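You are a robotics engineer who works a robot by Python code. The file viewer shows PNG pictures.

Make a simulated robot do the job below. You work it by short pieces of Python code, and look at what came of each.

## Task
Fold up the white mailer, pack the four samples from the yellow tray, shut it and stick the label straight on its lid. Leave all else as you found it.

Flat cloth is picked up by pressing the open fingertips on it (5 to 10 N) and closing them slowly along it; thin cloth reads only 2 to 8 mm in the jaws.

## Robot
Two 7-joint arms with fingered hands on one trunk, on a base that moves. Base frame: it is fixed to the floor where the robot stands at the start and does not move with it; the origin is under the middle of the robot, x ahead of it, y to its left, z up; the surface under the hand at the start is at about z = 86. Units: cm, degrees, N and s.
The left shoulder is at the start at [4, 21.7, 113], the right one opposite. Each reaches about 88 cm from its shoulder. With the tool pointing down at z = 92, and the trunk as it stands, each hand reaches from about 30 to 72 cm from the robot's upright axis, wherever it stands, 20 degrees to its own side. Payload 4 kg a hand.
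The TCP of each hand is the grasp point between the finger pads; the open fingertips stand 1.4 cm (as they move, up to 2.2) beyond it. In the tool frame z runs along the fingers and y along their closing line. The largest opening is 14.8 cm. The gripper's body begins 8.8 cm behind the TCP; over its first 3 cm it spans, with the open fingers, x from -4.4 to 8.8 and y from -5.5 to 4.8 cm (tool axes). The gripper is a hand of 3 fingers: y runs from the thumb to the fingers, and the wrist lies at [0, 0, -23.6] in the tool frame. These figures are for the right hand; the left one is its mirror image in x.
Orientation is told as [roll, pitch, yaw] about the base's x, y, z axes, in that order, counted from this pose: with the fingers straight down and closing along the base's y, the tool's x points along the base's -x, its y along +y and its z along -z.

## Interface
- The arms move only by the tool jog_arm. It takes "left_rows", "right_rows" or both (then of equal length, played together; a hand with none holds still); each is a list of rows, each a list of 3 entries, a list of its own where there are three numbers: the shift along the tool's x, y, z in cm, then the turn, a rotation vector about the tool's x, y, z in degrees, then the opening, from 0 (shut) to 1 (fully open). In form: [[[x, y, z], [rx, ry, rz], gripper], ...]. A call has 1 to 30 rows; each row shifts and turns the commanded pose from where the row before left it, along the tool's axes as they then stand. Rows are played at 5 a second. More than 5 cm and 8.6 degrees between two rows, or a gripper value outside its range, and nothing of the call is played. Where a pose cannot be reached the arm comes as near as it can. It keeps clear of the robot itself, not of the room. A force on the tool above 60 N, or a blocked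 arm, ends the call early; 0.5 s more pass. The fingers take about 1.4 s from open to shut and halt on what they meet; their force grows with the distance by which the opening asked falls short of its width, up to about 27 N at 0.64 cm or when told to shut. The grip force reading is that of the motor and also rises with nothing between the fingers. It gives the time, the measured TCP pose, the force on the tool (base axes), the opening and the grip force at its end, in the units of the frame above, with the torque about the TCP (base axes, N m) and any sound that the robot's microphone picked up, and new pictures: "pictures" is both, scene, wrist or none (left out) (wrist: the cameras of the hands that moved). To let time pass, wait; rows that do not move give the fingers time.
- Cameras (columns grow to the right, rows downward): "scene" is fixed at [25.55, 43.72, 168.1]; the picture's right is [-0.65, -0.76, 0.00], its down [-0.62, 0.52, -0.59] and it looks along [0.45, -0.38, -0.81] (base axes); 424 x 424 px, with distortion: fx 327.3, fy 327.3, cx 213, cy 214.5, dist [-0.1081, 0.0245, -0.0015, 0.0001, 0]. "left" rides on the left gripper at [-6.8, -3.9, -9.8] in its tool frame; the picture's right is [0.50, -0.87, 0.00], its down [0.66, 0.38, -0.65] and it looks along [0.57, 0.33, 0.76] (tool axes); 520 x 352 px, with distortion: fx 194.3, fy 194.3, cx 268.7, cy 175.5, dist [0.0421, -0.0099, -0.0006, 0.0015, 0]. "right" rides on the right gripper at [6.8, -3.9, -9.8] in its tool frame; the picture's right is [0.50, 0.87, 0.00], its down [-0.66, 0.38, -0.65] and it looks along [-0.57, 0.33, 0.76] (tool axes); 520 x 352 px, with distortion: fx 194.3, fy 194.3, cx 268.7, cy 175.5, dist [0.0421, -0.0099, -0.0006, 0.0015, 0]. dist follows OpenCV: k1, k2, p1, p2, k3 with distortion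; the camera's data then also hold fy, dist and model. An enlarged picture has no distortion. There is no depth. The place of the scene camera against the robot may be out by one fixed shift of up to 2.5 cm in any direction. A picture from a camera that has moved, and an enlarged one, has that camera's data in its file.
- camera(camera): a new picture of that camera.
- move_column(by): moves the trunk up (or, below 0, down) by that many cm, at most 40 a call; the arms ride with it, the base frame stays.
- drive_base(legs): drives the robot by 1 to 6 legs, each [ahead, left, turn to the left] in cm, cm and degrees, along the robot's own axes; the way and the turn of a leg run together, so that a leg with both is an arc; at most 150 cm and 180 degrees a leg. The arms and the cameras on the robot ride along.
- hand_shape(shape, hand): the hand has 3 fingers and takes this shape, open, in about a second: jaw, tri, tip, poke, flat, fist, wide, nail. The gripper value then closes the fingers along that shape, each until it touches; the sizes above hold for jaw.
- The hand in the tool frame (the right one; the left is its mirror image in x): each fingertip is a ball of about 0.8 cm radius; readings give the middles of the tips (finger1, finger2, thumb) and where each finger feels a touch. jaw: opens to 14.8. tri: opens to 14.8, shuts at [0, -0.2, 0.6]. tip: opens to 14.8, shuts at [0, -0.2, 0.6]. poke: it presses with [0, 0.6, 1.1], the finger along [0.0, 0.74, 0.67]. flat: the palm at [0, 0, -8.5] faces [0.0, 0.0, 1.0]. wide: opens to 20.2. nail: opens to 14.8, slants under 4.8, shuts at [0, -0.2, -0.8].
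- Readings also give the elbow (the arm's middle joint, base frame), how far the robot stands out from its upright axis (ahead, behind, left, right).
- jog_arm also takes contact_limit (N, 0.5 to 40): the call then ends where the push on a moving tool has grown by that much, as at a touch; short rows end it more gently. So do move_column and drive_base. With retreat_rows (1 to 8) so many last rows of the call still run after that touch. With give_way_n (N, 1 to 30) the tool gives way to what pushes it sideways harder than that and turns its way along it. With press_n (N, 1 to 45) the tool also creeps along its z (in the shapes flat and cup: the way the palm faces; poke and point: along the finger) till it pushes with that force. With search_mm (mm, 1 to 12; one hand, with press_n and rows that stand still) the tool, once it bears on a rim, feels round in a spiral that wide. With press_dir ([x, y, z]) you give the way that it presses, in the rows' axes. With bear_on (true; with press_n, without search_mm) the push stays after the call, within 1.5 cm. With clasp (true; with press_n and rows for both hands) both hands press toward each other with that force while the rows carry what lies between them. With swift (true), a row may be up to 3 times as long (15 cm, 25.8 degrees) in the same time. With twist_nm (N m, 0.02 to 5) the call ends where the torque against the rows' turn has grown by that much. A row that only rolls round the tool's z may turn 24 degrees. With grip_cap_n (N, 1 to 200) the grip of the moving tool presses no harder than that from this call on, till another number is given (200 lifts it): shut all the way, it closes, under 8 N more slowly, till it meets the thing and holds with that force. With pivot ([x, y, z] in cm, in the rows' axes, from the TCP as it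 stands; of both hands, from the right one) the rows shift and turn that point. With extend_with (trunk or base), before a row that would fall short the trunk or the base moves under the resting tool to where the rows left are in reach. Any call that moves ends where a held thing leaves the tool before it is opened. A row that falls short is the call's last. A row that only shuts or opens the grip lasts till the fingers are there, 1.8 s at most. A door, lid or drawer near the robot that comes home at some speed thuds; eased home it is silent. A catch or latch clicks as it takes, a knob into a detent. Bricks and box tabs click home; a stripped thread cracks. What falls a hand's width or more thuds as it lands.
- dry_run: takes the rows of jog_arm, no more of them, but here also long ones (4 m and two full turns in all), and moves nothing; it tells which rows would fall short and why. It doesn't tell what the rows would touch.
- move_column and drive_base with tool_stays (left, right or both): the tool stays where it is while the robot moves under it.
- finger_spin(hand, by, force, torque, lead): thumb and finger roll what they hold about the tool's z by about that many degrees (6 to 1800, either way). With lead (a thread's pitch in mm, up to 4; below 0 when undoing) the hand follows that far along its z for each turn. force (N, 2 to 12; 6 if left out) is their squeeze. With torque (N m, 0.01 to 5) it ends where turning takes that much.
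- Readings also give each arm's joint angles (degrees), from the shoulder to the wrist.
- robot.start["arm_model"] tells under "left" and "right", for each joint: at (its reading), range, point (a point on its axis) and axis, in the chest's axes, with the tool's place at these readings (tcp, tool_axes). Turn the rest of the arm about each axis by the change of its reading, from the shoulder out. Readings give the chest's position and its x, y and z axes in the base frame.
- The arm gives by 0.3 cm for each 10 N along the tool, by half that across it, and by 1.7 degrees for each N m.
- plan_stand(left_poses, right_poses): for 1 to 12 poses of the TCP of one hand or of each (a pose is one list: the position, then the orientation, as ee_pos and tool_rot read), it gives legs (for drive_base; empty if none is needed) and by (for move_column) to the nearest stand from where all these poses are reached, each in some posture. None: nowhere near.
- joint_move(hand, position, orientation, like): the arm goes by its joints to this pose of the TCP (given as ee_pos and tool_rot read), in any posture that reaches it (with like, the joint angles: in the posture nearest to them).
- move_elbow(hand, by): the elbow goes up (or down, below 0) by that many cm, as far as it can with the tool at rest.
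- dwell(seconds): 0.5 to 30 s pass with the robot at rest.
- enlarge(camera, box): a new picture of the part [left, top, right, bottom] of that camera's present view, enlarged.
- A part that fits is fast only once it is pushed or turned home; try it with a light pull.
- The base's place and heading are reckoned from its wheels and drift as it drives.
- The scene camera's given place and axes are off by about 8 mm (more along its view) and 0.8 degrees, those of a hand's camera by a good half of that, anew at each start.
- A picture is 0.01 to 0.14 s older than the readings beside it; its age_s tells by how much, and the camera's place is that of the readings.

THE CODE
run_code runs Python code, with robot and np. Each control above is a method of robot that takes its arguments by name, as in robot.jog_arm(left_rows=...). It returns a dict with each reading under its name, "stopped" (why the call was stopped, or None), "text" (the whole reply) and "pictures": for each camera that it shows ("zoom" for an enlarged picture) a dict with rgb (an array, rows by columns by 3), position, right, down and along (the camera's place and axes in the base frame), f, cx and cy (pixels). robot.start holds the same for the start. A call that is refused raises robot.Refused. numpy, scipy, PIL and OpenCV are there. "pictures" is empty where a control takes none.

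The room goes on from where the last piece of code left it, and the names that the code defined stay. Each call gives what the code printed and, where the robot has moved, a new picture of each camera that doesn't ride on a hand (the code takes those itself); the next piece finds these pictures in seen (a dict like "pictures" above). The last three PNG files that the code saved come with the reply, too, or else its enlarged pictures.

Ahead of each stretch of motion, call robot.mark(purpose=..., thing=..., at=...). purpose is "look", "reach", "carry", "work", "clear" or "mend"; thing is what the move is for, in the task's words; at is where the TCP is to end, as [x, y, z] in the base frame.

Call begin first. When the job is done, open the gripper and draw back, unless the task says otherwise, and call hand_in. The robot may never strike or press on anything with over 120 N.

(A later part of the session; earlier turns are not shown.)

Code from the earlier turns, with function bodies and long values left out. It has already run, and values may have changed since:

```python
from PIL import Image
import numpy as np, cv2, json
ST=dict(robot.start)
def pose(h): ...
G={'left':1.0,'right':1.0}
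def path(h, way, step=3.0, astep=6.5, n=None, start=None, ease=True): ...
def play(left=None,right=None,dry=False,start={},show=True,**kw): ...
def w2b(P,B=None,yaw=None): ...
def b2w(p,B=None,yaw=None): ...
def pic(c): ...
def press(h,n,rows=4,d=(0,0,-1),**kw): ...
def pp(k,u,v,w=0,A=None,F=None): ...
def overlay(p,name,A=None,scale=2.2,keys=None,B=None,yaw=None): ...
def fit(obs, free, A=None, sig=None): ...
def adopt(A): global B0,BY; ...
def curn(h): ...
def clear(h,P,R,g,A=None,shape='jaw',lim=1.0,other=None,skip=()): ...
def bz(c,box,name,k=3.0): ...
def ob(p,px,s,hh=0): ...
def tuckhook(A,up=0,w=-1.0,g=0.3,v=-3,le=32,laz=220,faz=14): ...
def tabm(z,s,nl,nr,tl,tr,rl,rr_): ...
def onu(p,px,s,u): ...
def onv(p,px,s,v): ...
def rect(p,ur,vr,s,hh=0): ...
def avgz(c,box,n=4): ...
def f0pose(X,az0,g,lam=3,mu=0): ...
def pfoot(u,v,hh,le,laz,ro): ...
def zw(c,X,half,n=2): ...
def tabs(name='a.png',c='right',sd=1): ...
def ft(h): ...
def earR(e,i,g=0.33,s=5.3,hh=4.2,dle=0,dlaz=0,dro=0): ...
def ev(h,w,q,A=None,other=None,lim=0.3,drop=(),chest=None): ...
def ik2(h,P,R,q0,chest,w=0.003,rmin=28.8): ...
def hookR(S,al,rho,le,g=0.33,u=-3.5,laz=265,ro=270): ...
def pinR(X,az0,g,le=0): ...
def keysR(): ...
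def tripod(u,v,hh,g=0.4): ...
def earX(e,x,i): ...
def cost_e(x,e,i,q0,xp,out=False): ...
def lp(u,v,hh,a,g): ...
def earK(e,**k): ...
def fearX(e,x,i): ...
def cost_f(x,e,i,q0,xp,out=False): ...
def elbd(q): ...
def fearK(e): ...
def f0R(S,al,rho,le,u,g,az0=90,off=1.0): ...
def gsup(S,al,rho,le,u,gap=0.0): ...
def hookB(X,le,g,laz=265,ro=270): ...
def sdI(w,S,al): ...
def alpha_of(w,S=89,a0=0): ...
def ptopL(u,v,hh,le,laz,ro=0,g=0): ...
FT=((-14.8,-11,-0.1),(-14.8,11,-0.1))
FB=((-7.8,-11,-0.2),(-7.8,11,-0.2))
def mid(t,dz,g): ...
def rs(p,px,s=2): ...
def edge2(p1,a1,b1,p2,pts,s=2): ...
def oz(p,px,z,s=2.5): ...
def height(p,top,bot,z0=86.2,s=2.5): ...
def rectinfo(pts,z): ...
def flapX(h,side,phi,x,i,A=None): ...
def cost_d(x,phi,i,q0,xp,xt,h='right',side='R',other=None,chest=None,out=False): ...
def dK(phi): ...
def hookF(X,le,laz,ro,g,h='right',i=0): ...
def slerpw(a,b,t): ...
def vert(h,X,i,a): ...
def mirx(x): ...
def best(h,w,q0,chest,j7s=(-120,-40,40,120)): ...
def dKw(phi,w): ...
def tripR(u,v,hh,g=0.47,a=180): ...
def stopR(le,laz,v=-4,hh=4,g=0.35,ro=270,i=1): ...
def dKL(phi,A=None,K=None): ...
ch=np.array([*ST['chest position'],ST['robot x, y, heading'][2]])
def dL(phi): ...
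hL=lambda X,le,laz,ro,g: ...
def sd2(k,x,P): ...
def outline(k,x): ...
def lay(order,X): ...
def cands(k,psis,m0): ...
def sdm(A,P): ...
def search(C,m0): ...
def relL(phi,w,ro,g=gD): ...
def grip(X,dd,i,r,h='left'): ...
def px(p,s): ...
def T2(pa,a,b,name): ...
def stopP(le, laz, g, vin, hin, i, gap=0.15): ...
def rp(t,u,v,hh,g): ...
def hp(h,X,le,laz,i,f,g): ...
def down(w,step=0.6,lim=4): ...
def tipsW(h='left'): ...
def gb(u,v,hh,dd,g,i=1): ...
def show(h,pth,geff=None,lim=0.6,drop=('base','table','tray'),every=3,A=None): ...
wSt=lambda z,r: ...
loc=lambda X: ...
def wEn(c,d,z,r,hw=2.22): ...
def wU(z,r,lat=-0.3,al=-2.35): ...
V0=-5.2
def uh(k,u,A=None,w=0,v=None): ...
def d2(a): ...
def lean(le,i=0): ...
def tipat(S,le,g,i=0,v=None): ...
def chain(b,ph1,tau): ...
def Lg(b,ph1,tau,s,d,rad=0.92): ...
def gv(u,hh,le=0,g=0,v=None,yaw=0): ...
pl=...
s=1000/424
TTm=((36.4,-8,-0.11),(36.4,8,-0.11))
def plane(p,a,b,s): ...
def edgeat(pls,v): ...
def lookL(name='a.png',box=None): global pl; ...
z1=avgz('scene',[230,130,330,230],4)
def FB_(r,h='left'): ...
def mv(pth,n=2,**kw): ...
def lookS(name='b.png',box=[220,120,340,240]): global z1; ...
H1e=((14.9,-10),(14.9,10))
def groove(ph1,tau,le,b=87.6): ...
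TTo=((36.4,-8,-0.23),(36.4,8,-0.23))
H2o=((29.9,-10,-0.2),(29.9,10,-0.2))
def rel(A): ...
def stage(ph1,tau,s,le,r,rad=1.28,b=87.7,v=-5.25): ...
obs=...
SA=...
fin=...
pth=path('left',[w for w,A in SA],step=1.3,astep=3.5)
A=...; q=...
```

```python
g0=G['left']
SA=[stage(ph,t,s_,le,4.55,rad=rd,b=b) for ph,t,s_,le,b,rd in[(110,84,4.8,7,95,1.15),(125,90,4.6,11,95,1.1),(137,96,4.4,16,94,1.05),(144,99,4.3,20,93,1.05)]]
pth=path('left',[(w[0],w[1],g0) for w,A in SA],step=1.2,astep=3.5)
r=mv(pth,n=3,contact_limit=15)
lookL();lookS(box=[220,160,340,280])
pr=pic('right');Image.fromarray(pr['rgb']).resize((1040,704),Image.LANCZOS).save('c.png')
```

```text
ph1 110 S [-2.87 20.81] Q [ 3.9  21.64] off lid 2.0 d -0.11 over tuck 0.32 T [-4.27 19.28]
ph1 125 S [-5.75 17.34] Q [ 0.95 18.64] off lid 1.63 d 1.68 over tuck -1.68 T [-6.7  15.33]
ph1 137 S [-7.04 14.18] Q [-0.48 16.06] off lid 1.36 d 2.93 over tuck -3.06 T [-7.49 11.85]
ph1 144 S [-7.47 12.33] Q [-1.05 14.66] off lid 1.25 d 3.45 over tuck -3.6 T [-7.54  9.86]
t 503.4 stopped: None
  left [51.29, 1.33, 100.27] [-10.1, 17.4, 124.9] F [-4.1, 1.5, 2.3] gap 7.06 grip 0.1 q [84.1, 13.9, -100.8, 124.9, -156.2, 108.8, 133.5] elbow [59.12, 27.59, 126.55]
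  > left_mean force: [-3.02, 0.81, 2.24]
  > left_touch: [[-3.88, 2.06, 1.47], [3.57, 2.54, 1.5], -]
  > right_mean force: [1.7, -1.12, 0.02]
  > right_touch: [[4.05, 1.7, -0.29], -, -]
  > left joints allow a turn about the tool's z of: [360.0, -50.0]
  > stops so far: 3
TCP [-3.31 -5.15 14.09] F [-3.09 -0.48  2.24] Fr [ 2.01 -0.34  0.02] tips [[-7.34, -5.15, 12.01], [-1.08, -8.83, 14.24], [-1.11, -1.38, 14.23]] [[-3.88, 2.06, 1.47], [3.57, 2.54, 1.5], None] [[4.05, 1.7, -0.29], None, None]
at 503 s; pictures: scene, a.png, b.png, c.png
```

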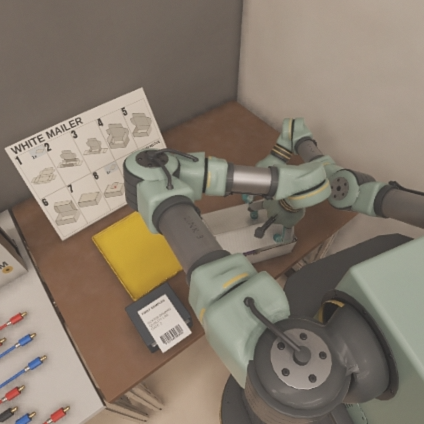

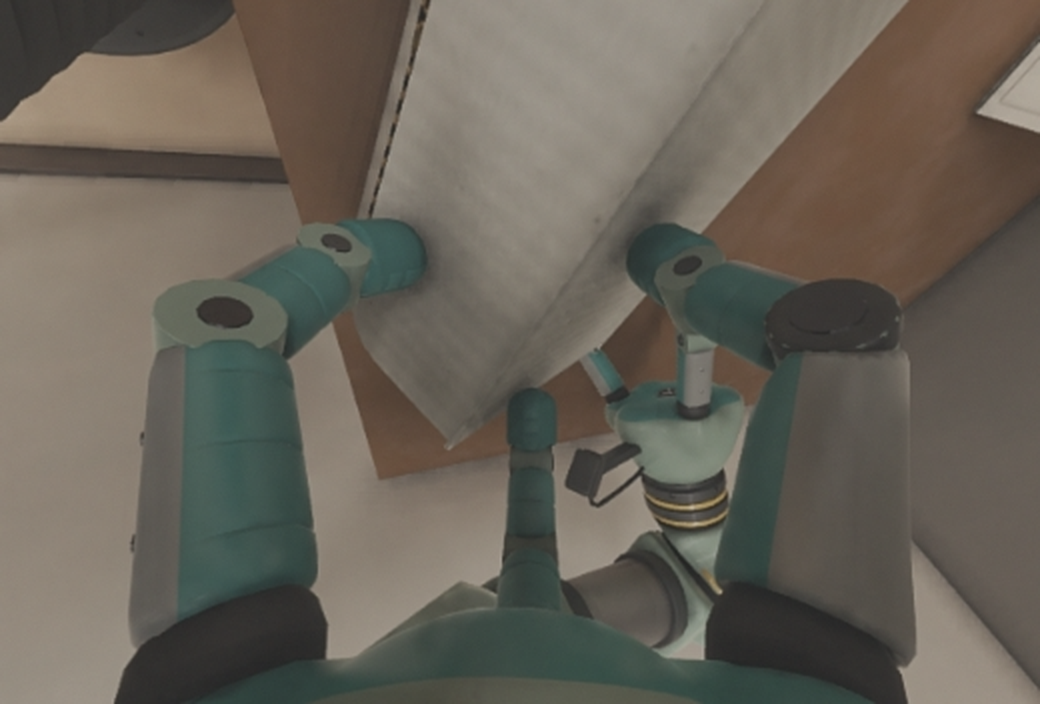

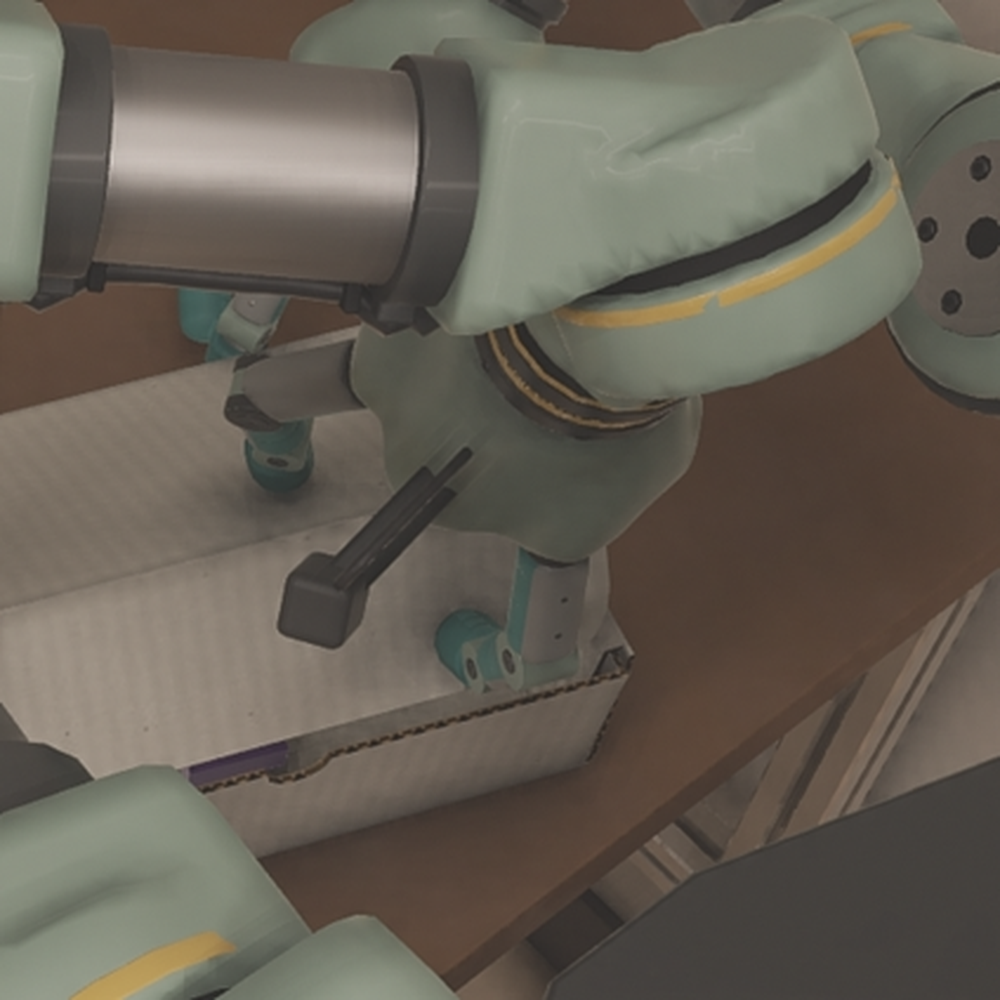

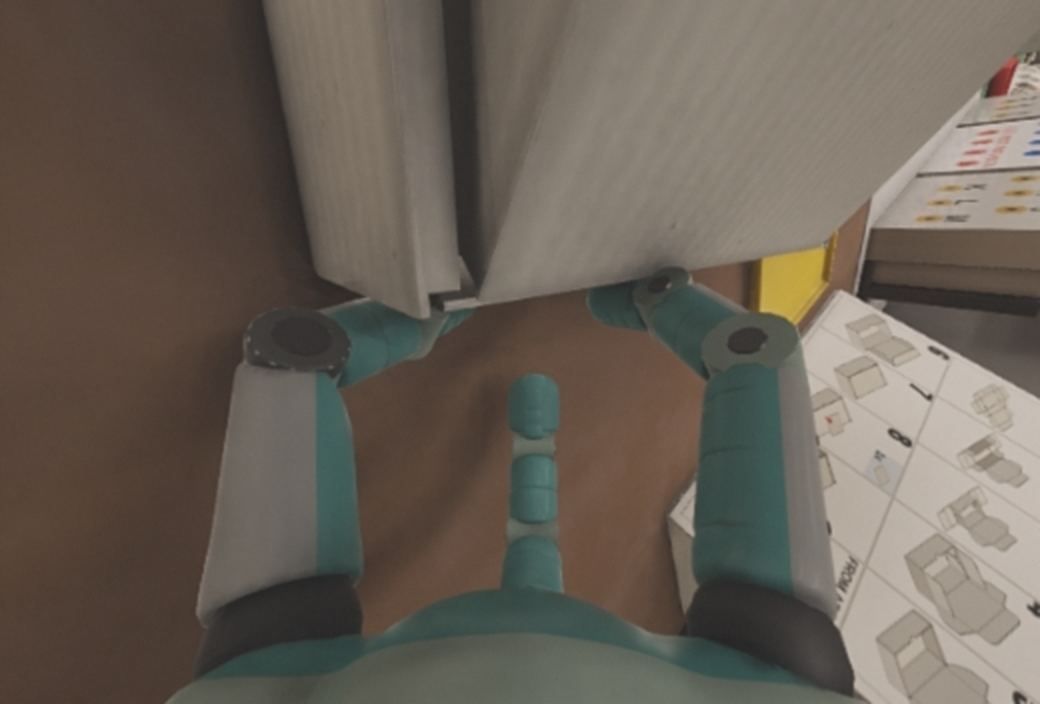

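```python
H1o=((14.9,-10,-0.2),(14.9,10,-0.2)); H2m=((29.8,-10,-0.2),(29.8,10,-0.2))
obs=[(z1,s,'front',FT,(205,788)),(z1,s,'front',FT,(620,673)),(z1,s,'base',FB,(265,857)),(z1,s,'base',FB,(585,761)),
(z1,s,'front',(-14.8,-11.7,-0.1),(628,671)),(z1,s,'front',(-14.8,0,-0.1),(295,764)),
(z1,s,'tuck',TTo,(190,768)),(z1,s,'tuck',TTo,(430,709)),(z1,s,'lid',H2m,(0,610)),(z1,s,'lid',H2m,(360,517)),(z1,s,'lid',H1o,(0,413)),(z1,s,'lid',H1o,(350,328)),
(pl,2,'front',FT,(425,0)),(pl,2,'front',FT,(370,213)),(pl,2,'tuck',TTo,(430,0)),(pl,2,'tuck',TTo,(373,215)),(pl,2,'lid',H2m,(765,0)),(pl,2,'lid',H2m,(450,445)),(pl,2,'lid',H1o,(908,0)),(pl,2,'lid',H1o,(705,230))]
A=fit(obs,['dx','dy','dyaw','front','back','lid','tuck'],A={'lid':55,'tuck':98,'back':92}); rel(A)
for v in(-8,0,8): print(v,w2b(pp('tuck',36.4,v,-0.23,A=A)).round(2),w2b(pp('front',-14.8,v,0,A=A)).round(2))
overlay(z1,'b.png',A=A,scale=s,keys=['back','lid','tuck','dR','base','front'])
zz=avgz('left',[150,0,260,120],3); Image.fromarray(zz['rgb'].astype(np.uint8)).resize((900,900),Image.LANCZOS).save('a.png')
z3=avgz('scene',[180,180,280,280],3); Image.fromarray(z3['rgb'].astype(np.uint8)).resize((900,900),Image.LANCZOS).save('c.png')
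```

```text
{'dx': (0.84, 0.1), 'dy': (-0.19, 0.1), 'dyaw': (0.79, 0.3), 'front': (86.07, 0.7), 'back': (92.03, 0.8), 'lid': (55.87, 1.0), 'tuck': (89.57, 0.9)} max err 0.23
{'tuck': [[4.14, 1.2], [-1.08, -2.83], [-1.11, -2.91]], 'lid': [[1.23, -4.13], [-2.84, 1.05], [-2.92, 1.09]]} H2 [-4.1  14.86] T [-7.62  9.35] phi1 147.9
-8 [-7.77 -7.87  9.47] [-7.24 -7.86  6.91]
0 [-7.88  0.04  9.47] [-7.35  0.05  6.91]
8 [-7.99  7.96  9.47] [-7.46  7.97  6.91]
at 503 s; pictures: b.png, a.png, c.png
```

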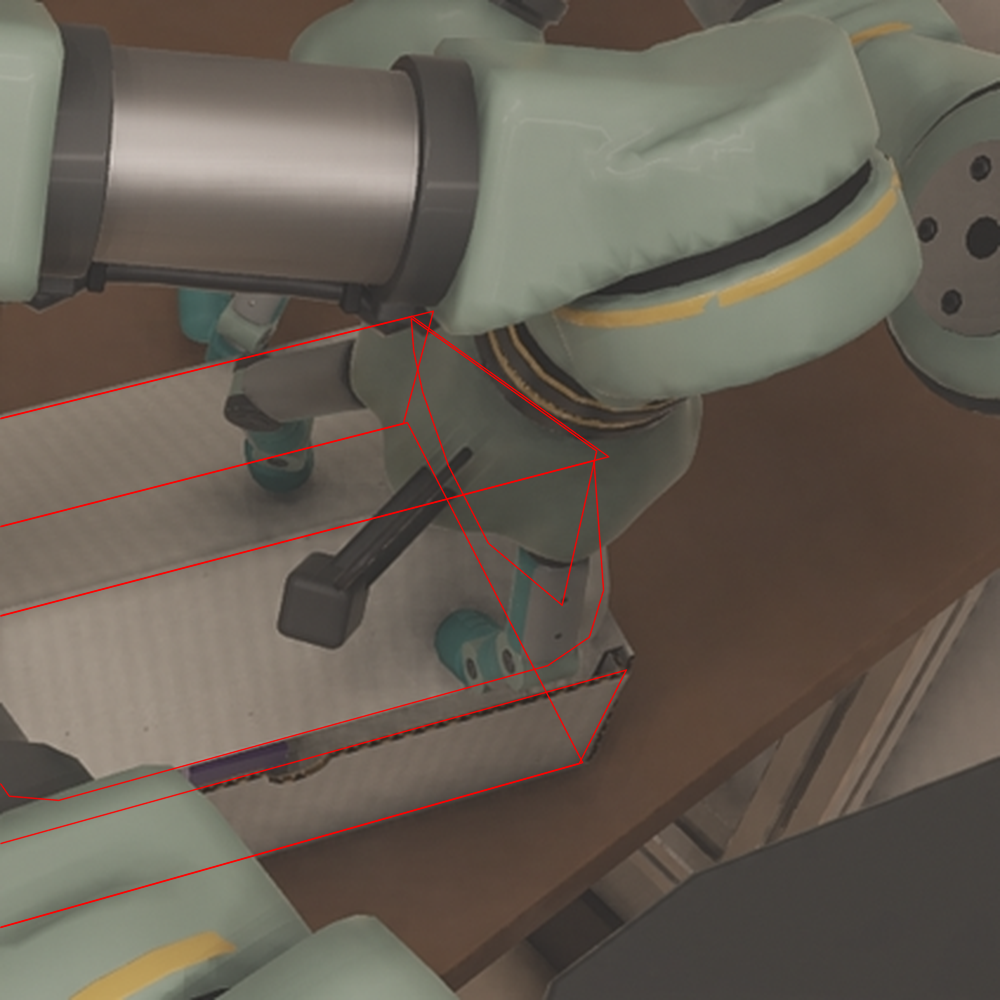

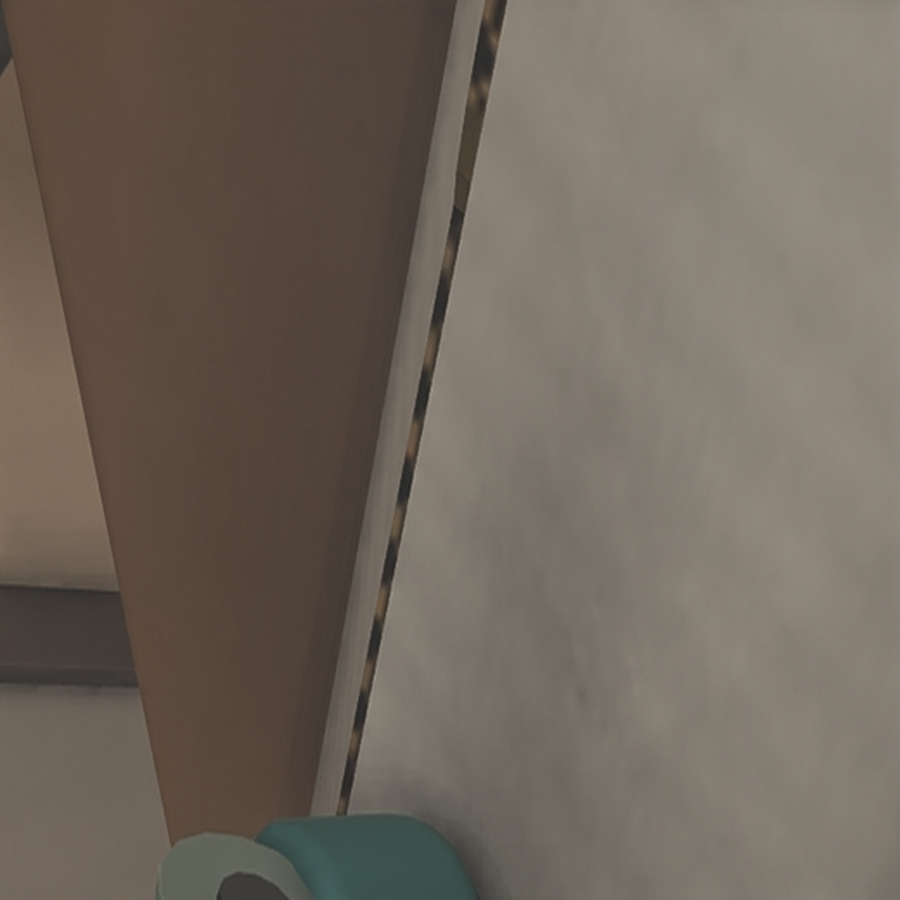

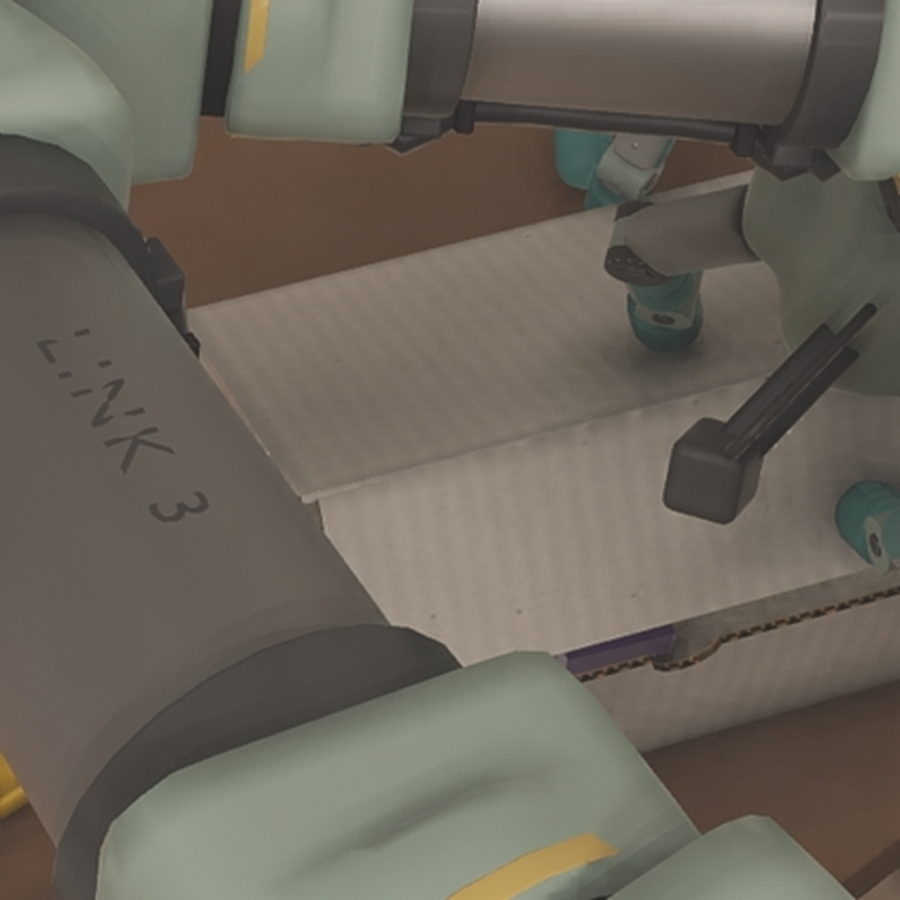

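```python
adopt(A); print(ft('left'),ft('right'))
V0=-5.15
SA=[stage(ph,t,s_,le,4.42,rad=rd,b=b,v=ft('left')[0][1]) for ph,t,s_,le,b,rd in[(147.9,89.6,4.14,20,92,1.2),(149,96,4.05,22,92,1.15),(152.5,100,4.0,26,92,1.1),(158.5,100.5,4.0,31,92,1.1)]]
d=play(left=[(w[0],w[1],g0) for w,A_ in SA],dry=True)
print(w2b(SA[0][0][0]).round(2),w2b(pose('left')[0]).round(2))
if 'every row is in reach' in d['text']:
    pth=path('left',[(w[0],w[1],g0) for w,A_ in SA[1:3]],step=0.6,astep=2)
    r=mv(pth,n=2,contact_limit=8)
    lookL();lookS(box=[220,160,340,280])
    zz=avgz('left',[130,0,260,130],3); Image.fromarray(zz['rgb'].astype(np.uint8)).resize((900,900),Image.LANCZOS).save('c.png')
```

```text
B0 [57.23  4.52 86.18] yaw -23.0
[[-8.26 -5.2  12.01]
 [-2.05 -8.96 14.24]
 [-1.98 -1.52 14.23]] [[ 8.52 -4.75  5.58]
 [12.66 -5.62  2.55]
 [ 8.43 -8.67  2.14]]
ph1 147.9 S [-8.25 12.01] Q [-2.02 14.28] off lid 1.1 d 2.84 over tuck -2.84 T [-8.53  9.35]
ph1 149 S [-7.92 11.43] Q [-1.77 13.92] off lid 1.15 d 3.27 over tuck -3.37 T [-7.93  8.7 ]
ph1 152.5 S [-7.86 10.35] Q [-1.9  13.25] off lid 1.2 d 3.55 over tuck -3.71 T [-7.57  7.6 ]
ph1 158.5 S [-8.09  8.71] Q [-2.41 12.12] off lid 1.13 d 3.68 over tuck -3.83 T [-7.49  6.01]
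every row is in reach
left fingertips at the last pose, as now bent (base frame): [[47.9, 2.9, 94.8], [51.6, -2.8, 98.2], [54.5, 4.1, 98.2]]
[-4.31 -5.2  14.09] [-4.22 -5.26 14.09]
t 505.1 stopped: None
  left [51.39, 1.37, 99.04] [-13.8, 22.5, 124.0] F [-2.8, 0.3, 2.8] gap 6.99 grip 0.0 q [85.1, 11.6, -108.8, 127.1, -164.5, 107.5, 142.1] elbow [59.0, 26.04, 127.45]
  > left_mean force: [-3.38, 1.34, 2.84]
  > left_touch: [[-3.52, 1.98, 1.21], [3.57, 2.58, 1.57], -]
  > right_mean force: [3.35, -1.58, 0.16]
  > right_touch: [[4.07, 1.68, -0.22], -, -]
  > left joints allow a turn about the tool's z of: [200.0, -30.0]
  > stops so far: 3
TCP [-4.15 -5.18 12.86] F [-3.63 -0.09  2.84] Fr [ 3.7  -0.15  0.16] tips [[-7.67, -5.14, 10.47], [-1.91, -8.91, 13.32], [-1.95, -1.43, 13.25]] [[-3.52, 1.98, 1.21], [3.57, 2.58, 1.57], None] [[4.07, 1.68, -0.22], None, None]
at 505 s; pictures: scene, a.png, b.png, c.png
```

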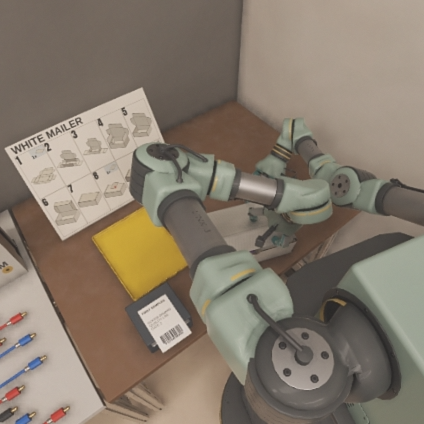

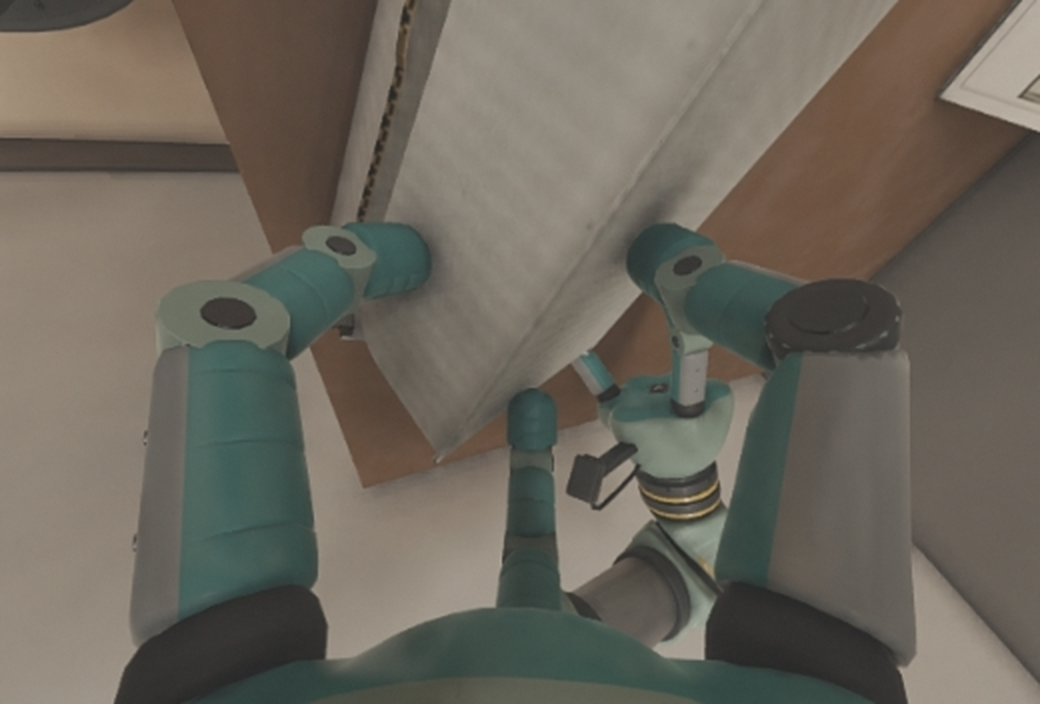

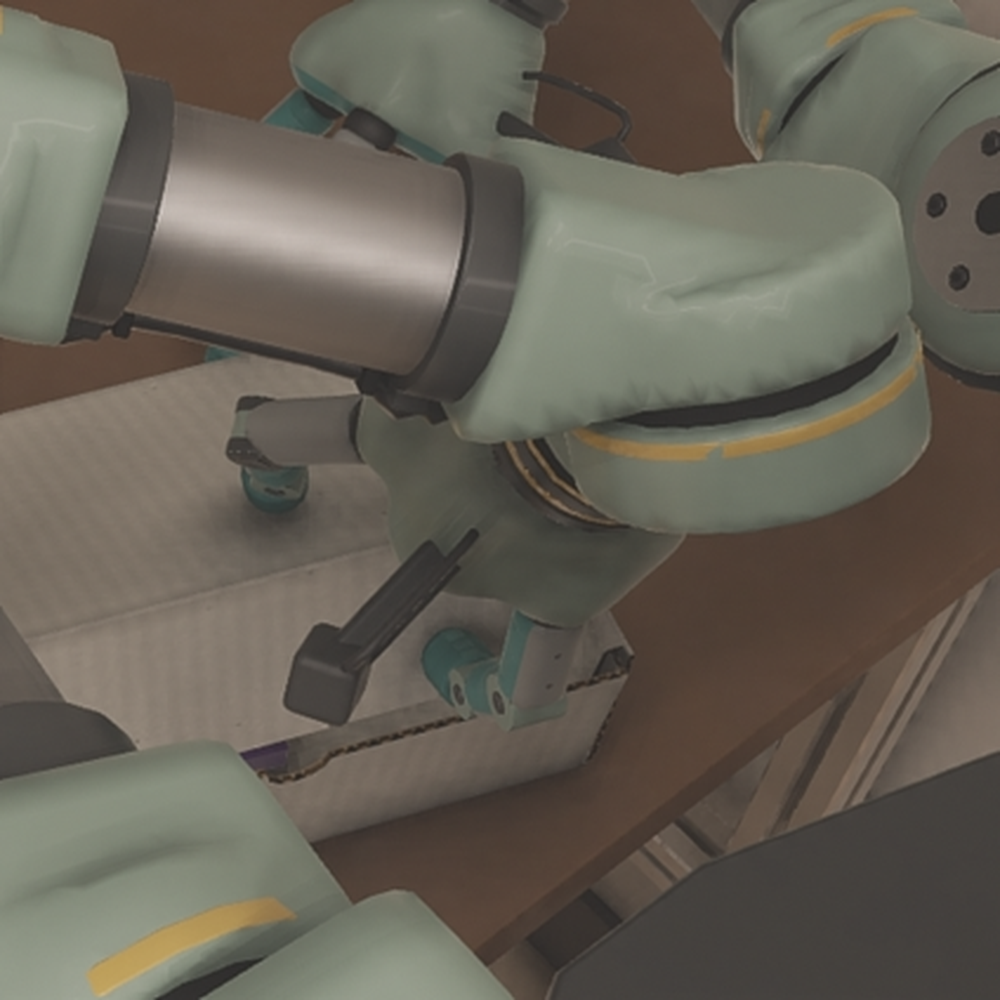

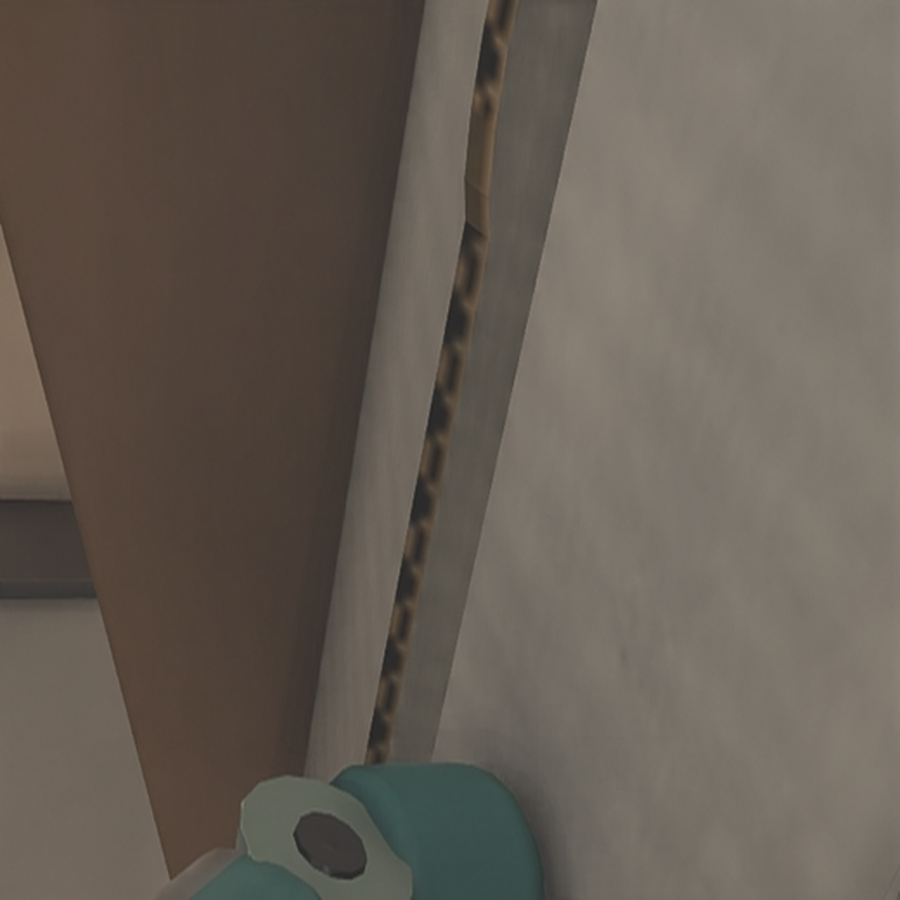

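```python
H1=np.array([7.47,7.03]); vq=-5.15
def Qp(Q,le,r=4.33):
    S=np.array(Q)-1.5*r*np.array([np.cos(np.radians(le)),np.sin(np.radians(le))]); 
    e=np.array(Q)-H1; ph=np.degrees(np.arctan2(e[1],e[0]))%360+np.degrees(np.arcsin(1.2/np.linalg.norm(e)))
    print('S',S.round(2),'ph1',round(ph,1),'d',round(14.75-np.linalg.norm(e),1))
    w=tipat(S,le,(r-0.8)/7.4,v=vq); return w[0],w[1],g0
Qp((-1.93,13.28),26)
W=[Qp(*a) for a in[((-2.1,12.3),26),((-2.35,11.5),25),((-3.5,10.9),19),((-4.5,10.0),13),((-4.8,8.7),9)]]
pth=path('left',W,step=0.6,astep=2.5)
print(len(pth)); d=play(left=pth,dry=True)
if 'every row is in reach' in d['text']:
    r=mv(pth,n=2,contact_limit=12)
    lookL();lookS(box=[190,170,320,300])
    pr=pic('right');Image.fromarray(pr['rgb']).resize((1040,704),Image.LANCZOS).save('c.png')
```

```text
S [-7.77 10.43] ph1 152.5 d 3.5
S [-7.94  9.45] ph1 157.5 d 3.8
S [-8.24  8.76] ph1 161.9 d 4.0
S [-9.64  8.79] ph1 166.5 d 3.1
S [-10.83   8.54] ph1 171.6 d 2.4
S [-11.22   7.68] ph1 177.8 d 2.4
13
every row is in reach
left fingertips at the last pose, as now bent (base frame): [[45.1, 4.0, 93.7], [49.5, -2.0, 94.7], [52.3, 5.0, 94.8]]
t 508.6 stopped: None
  left [48.85, 2.46, 95.08] [-4.8, 8.1, 127.2] F [-1.3, -0.1, 3.1] gap 6.97 grip 0.0 q [79.4, 13.8, -103.8, 119.2, -147.6, 100.7, 134.1] elbow [58.61, 27.79, 123.85]
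  > left_mean force: [0.12, -0.59, 1.43]
  > left_touch: [-, [3.49, 2.57, 1.55], -]
  > right_mean force: [0.05, 0.32, 0.09]
  > left joints allow a turn about the tool's z of: [350.0, -50.0]
  > stops so far: 3
TCP [-6.91 -5.17  8.9 ] F [ 0.34 -0.5   1.43] Fr [-0.08  0.31  0.09] tips [[-10.97, -5.18, 7.63], [-4.7, -8.87, 8.55], [-4.75, -1.39, 8.65]] [None, [3.49, 2.57, 1.55], None] None
at 509 s; pictures: scene, a.png, b.png, c.png
```

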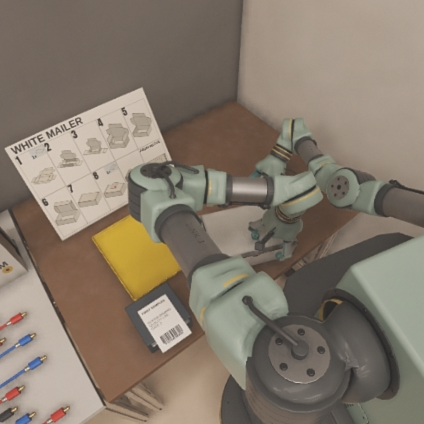

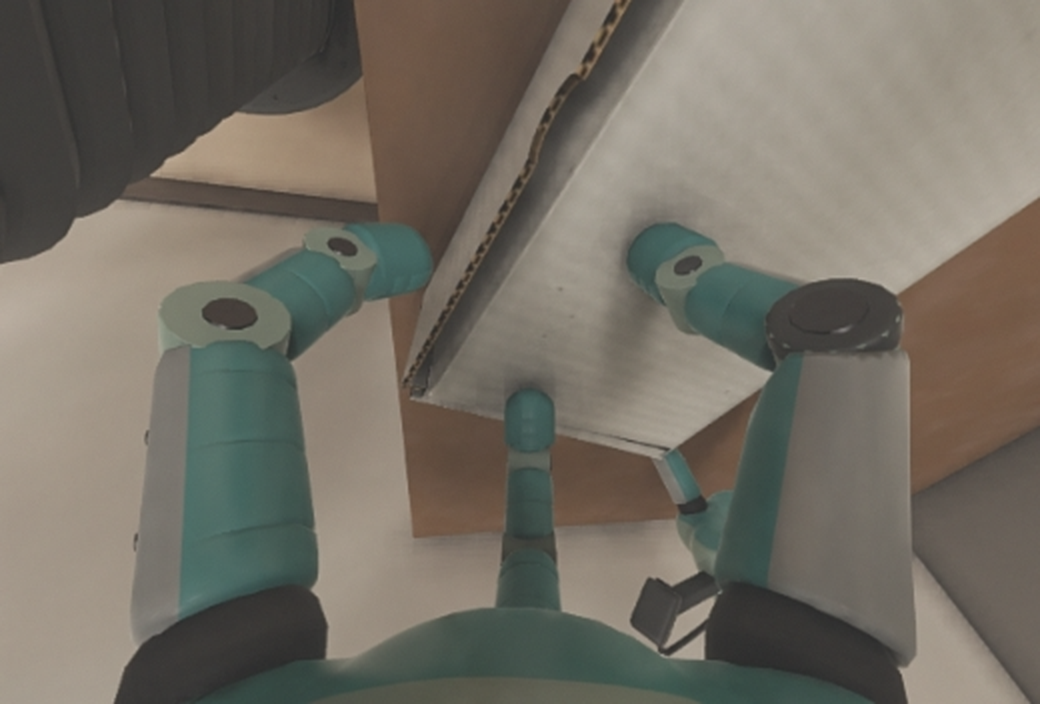

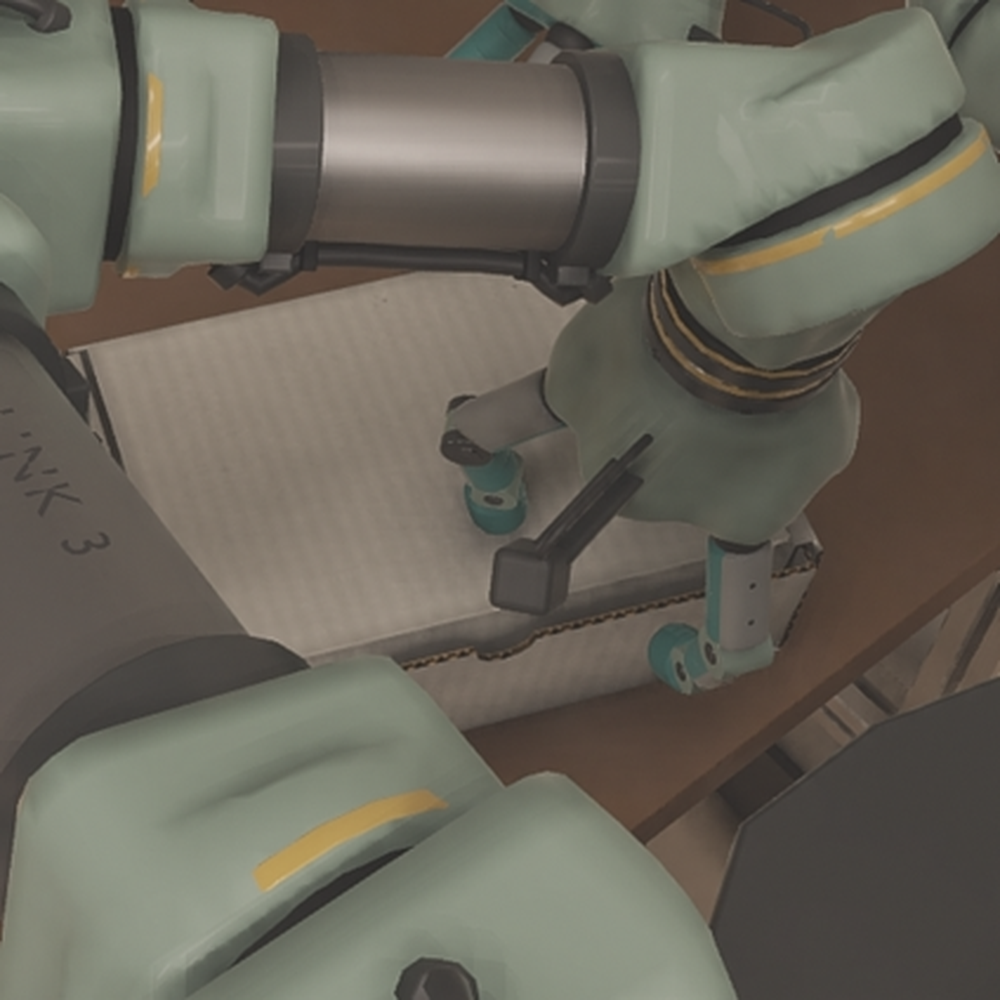

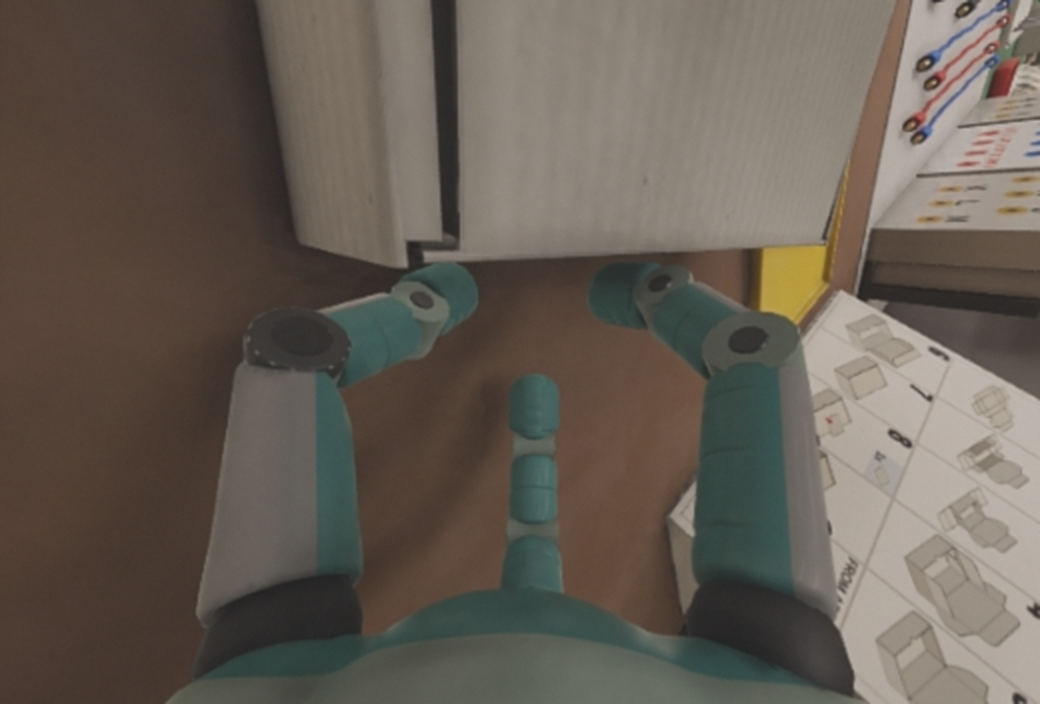

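```python
r=press('left',8,rows=6); print(ft('left'),FB_(r),r.get('left_touch'))
print([l for l in r['text'].split('\n') if 'sound' in l.lower() or 'click' in l.lower()])
lookL();lookS(box=[190,170,320,300])
pr=pic('right');Image.fromarray(pr['rgb']).resize((1040,704),Image.LANCZOS).save('c.png')
```

```text
t 510.3 stopped: None
  left [48.88, 2.44, 94.28] [-4.8, 8.1, 127.2] F [-1.2, 0.0, 1.3] gap 6.97 grip 0.0 q [78.6, 13.8, -104.3, 118.6, -148.3, 100.2, 134.1] elbow [58.56, 27.71, 123.18]
  > left_mean force: [-0.55, 0.2, 2.05]
  > left_touch: [-, [3.54, 2.48, 1.47], -]
  > right_mean force: [0.14, 0.2, 0.25]
  > left joints allow a turn about the tool's z of: [350.0, -50.0]
  > stops so far: 3
[[-10.94  -5.19   6.83]
 [ -4.58  -8.85   7.91]
 [ -4.71  -1.39   7.85]] [-0.58 -0.03  2.05] [None, [3.54, 2.48, 1.47], None]
[]
at 510 s; pictures: scene, a.png, b.png, c.png
```

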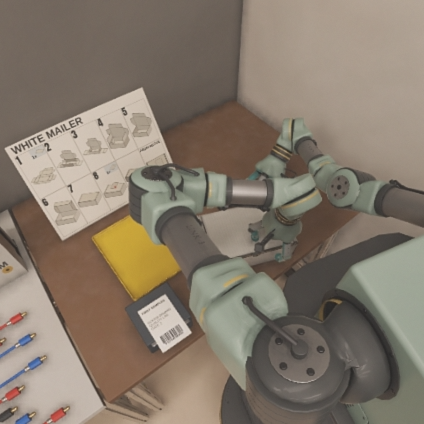

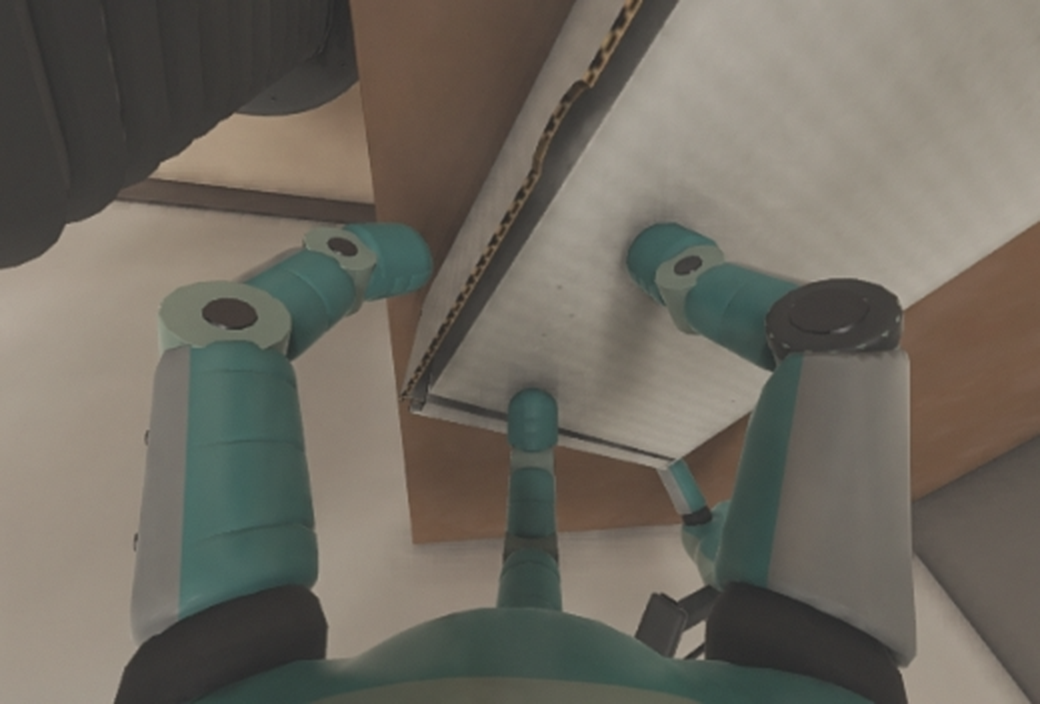

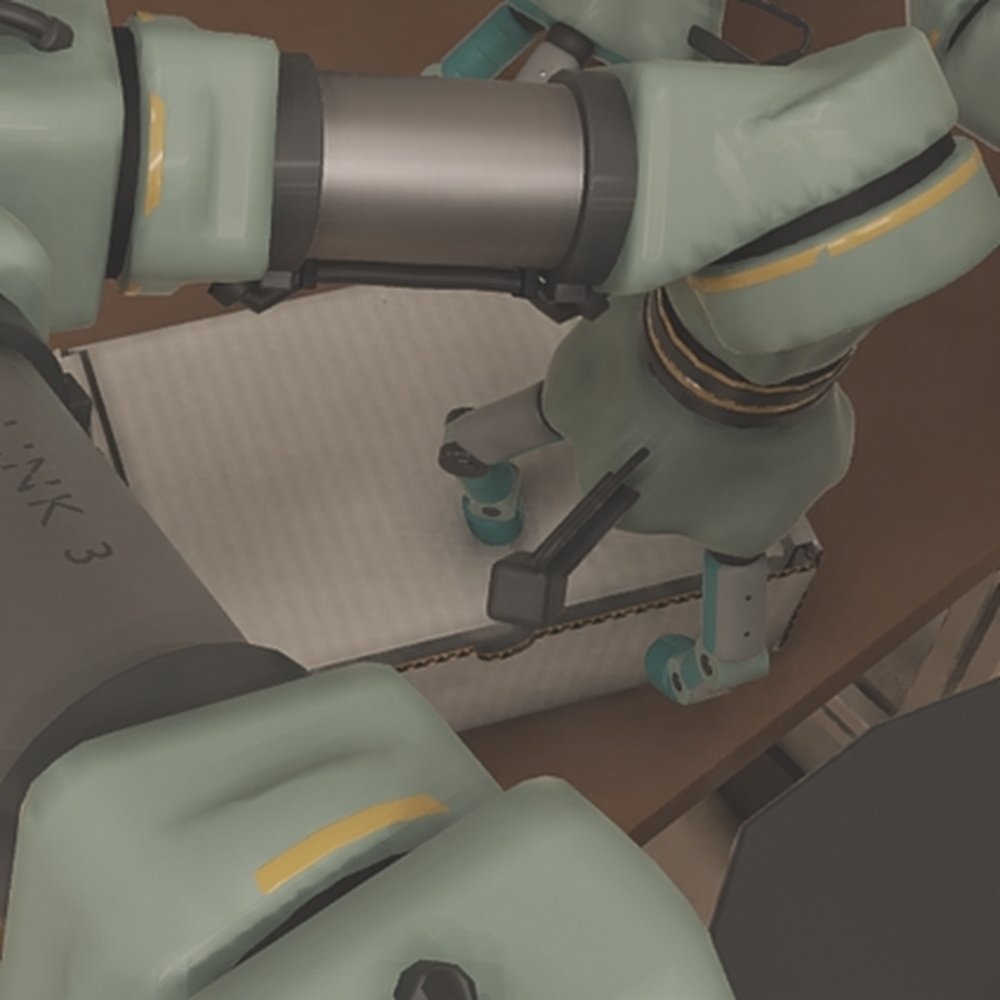

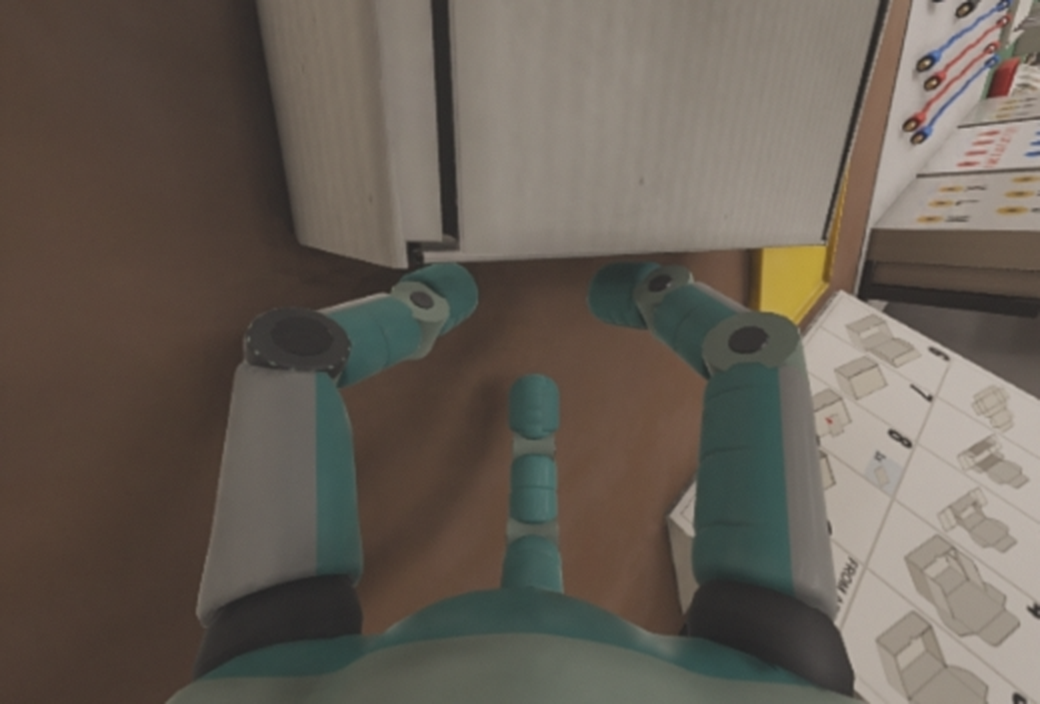

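```python
zl=avgz('scene',[120,280,200,360],5); Image.fromarray(zl['rgb'].astype(np.uint8)).resize((1000,1000),Image.LANCZOS).save('a.png')
zs8=avgz('scene',[90,150,160,220],5); Image.fromarray(zs8['rgb'].astype(np.uint8)).resize((1000,1000),Image.LANCZOS).save('b.png')
zr=avgz('right',[390,200,470,280],5); Image.fromarray(zr['rgb'].astype(np.uint8)).resize((900,900),Image.LANCZOS).save('c.png')
print(robot.dwell.__doc__); print({k:v for k,v in ST.items() if 'chest' in k or 'base' in k or 'stands' in k or 'column' in k or 'trunk' in k})
```

```text
None
{'trunk travel left (down, up)': [-48.0, 2.6], 'stands out': [68.7, 27.6, 34.3, 28.1], 'chest position': [13.16, 13.9, 131.02], 'chest axes': [[0.9483, -0.3174, -0.0047], [0.3174, 0.9483, -0.0001], [0.0045, -0.0014, 1.0]]}
at 510 s; pictures: a.png, b.png, c.png
```

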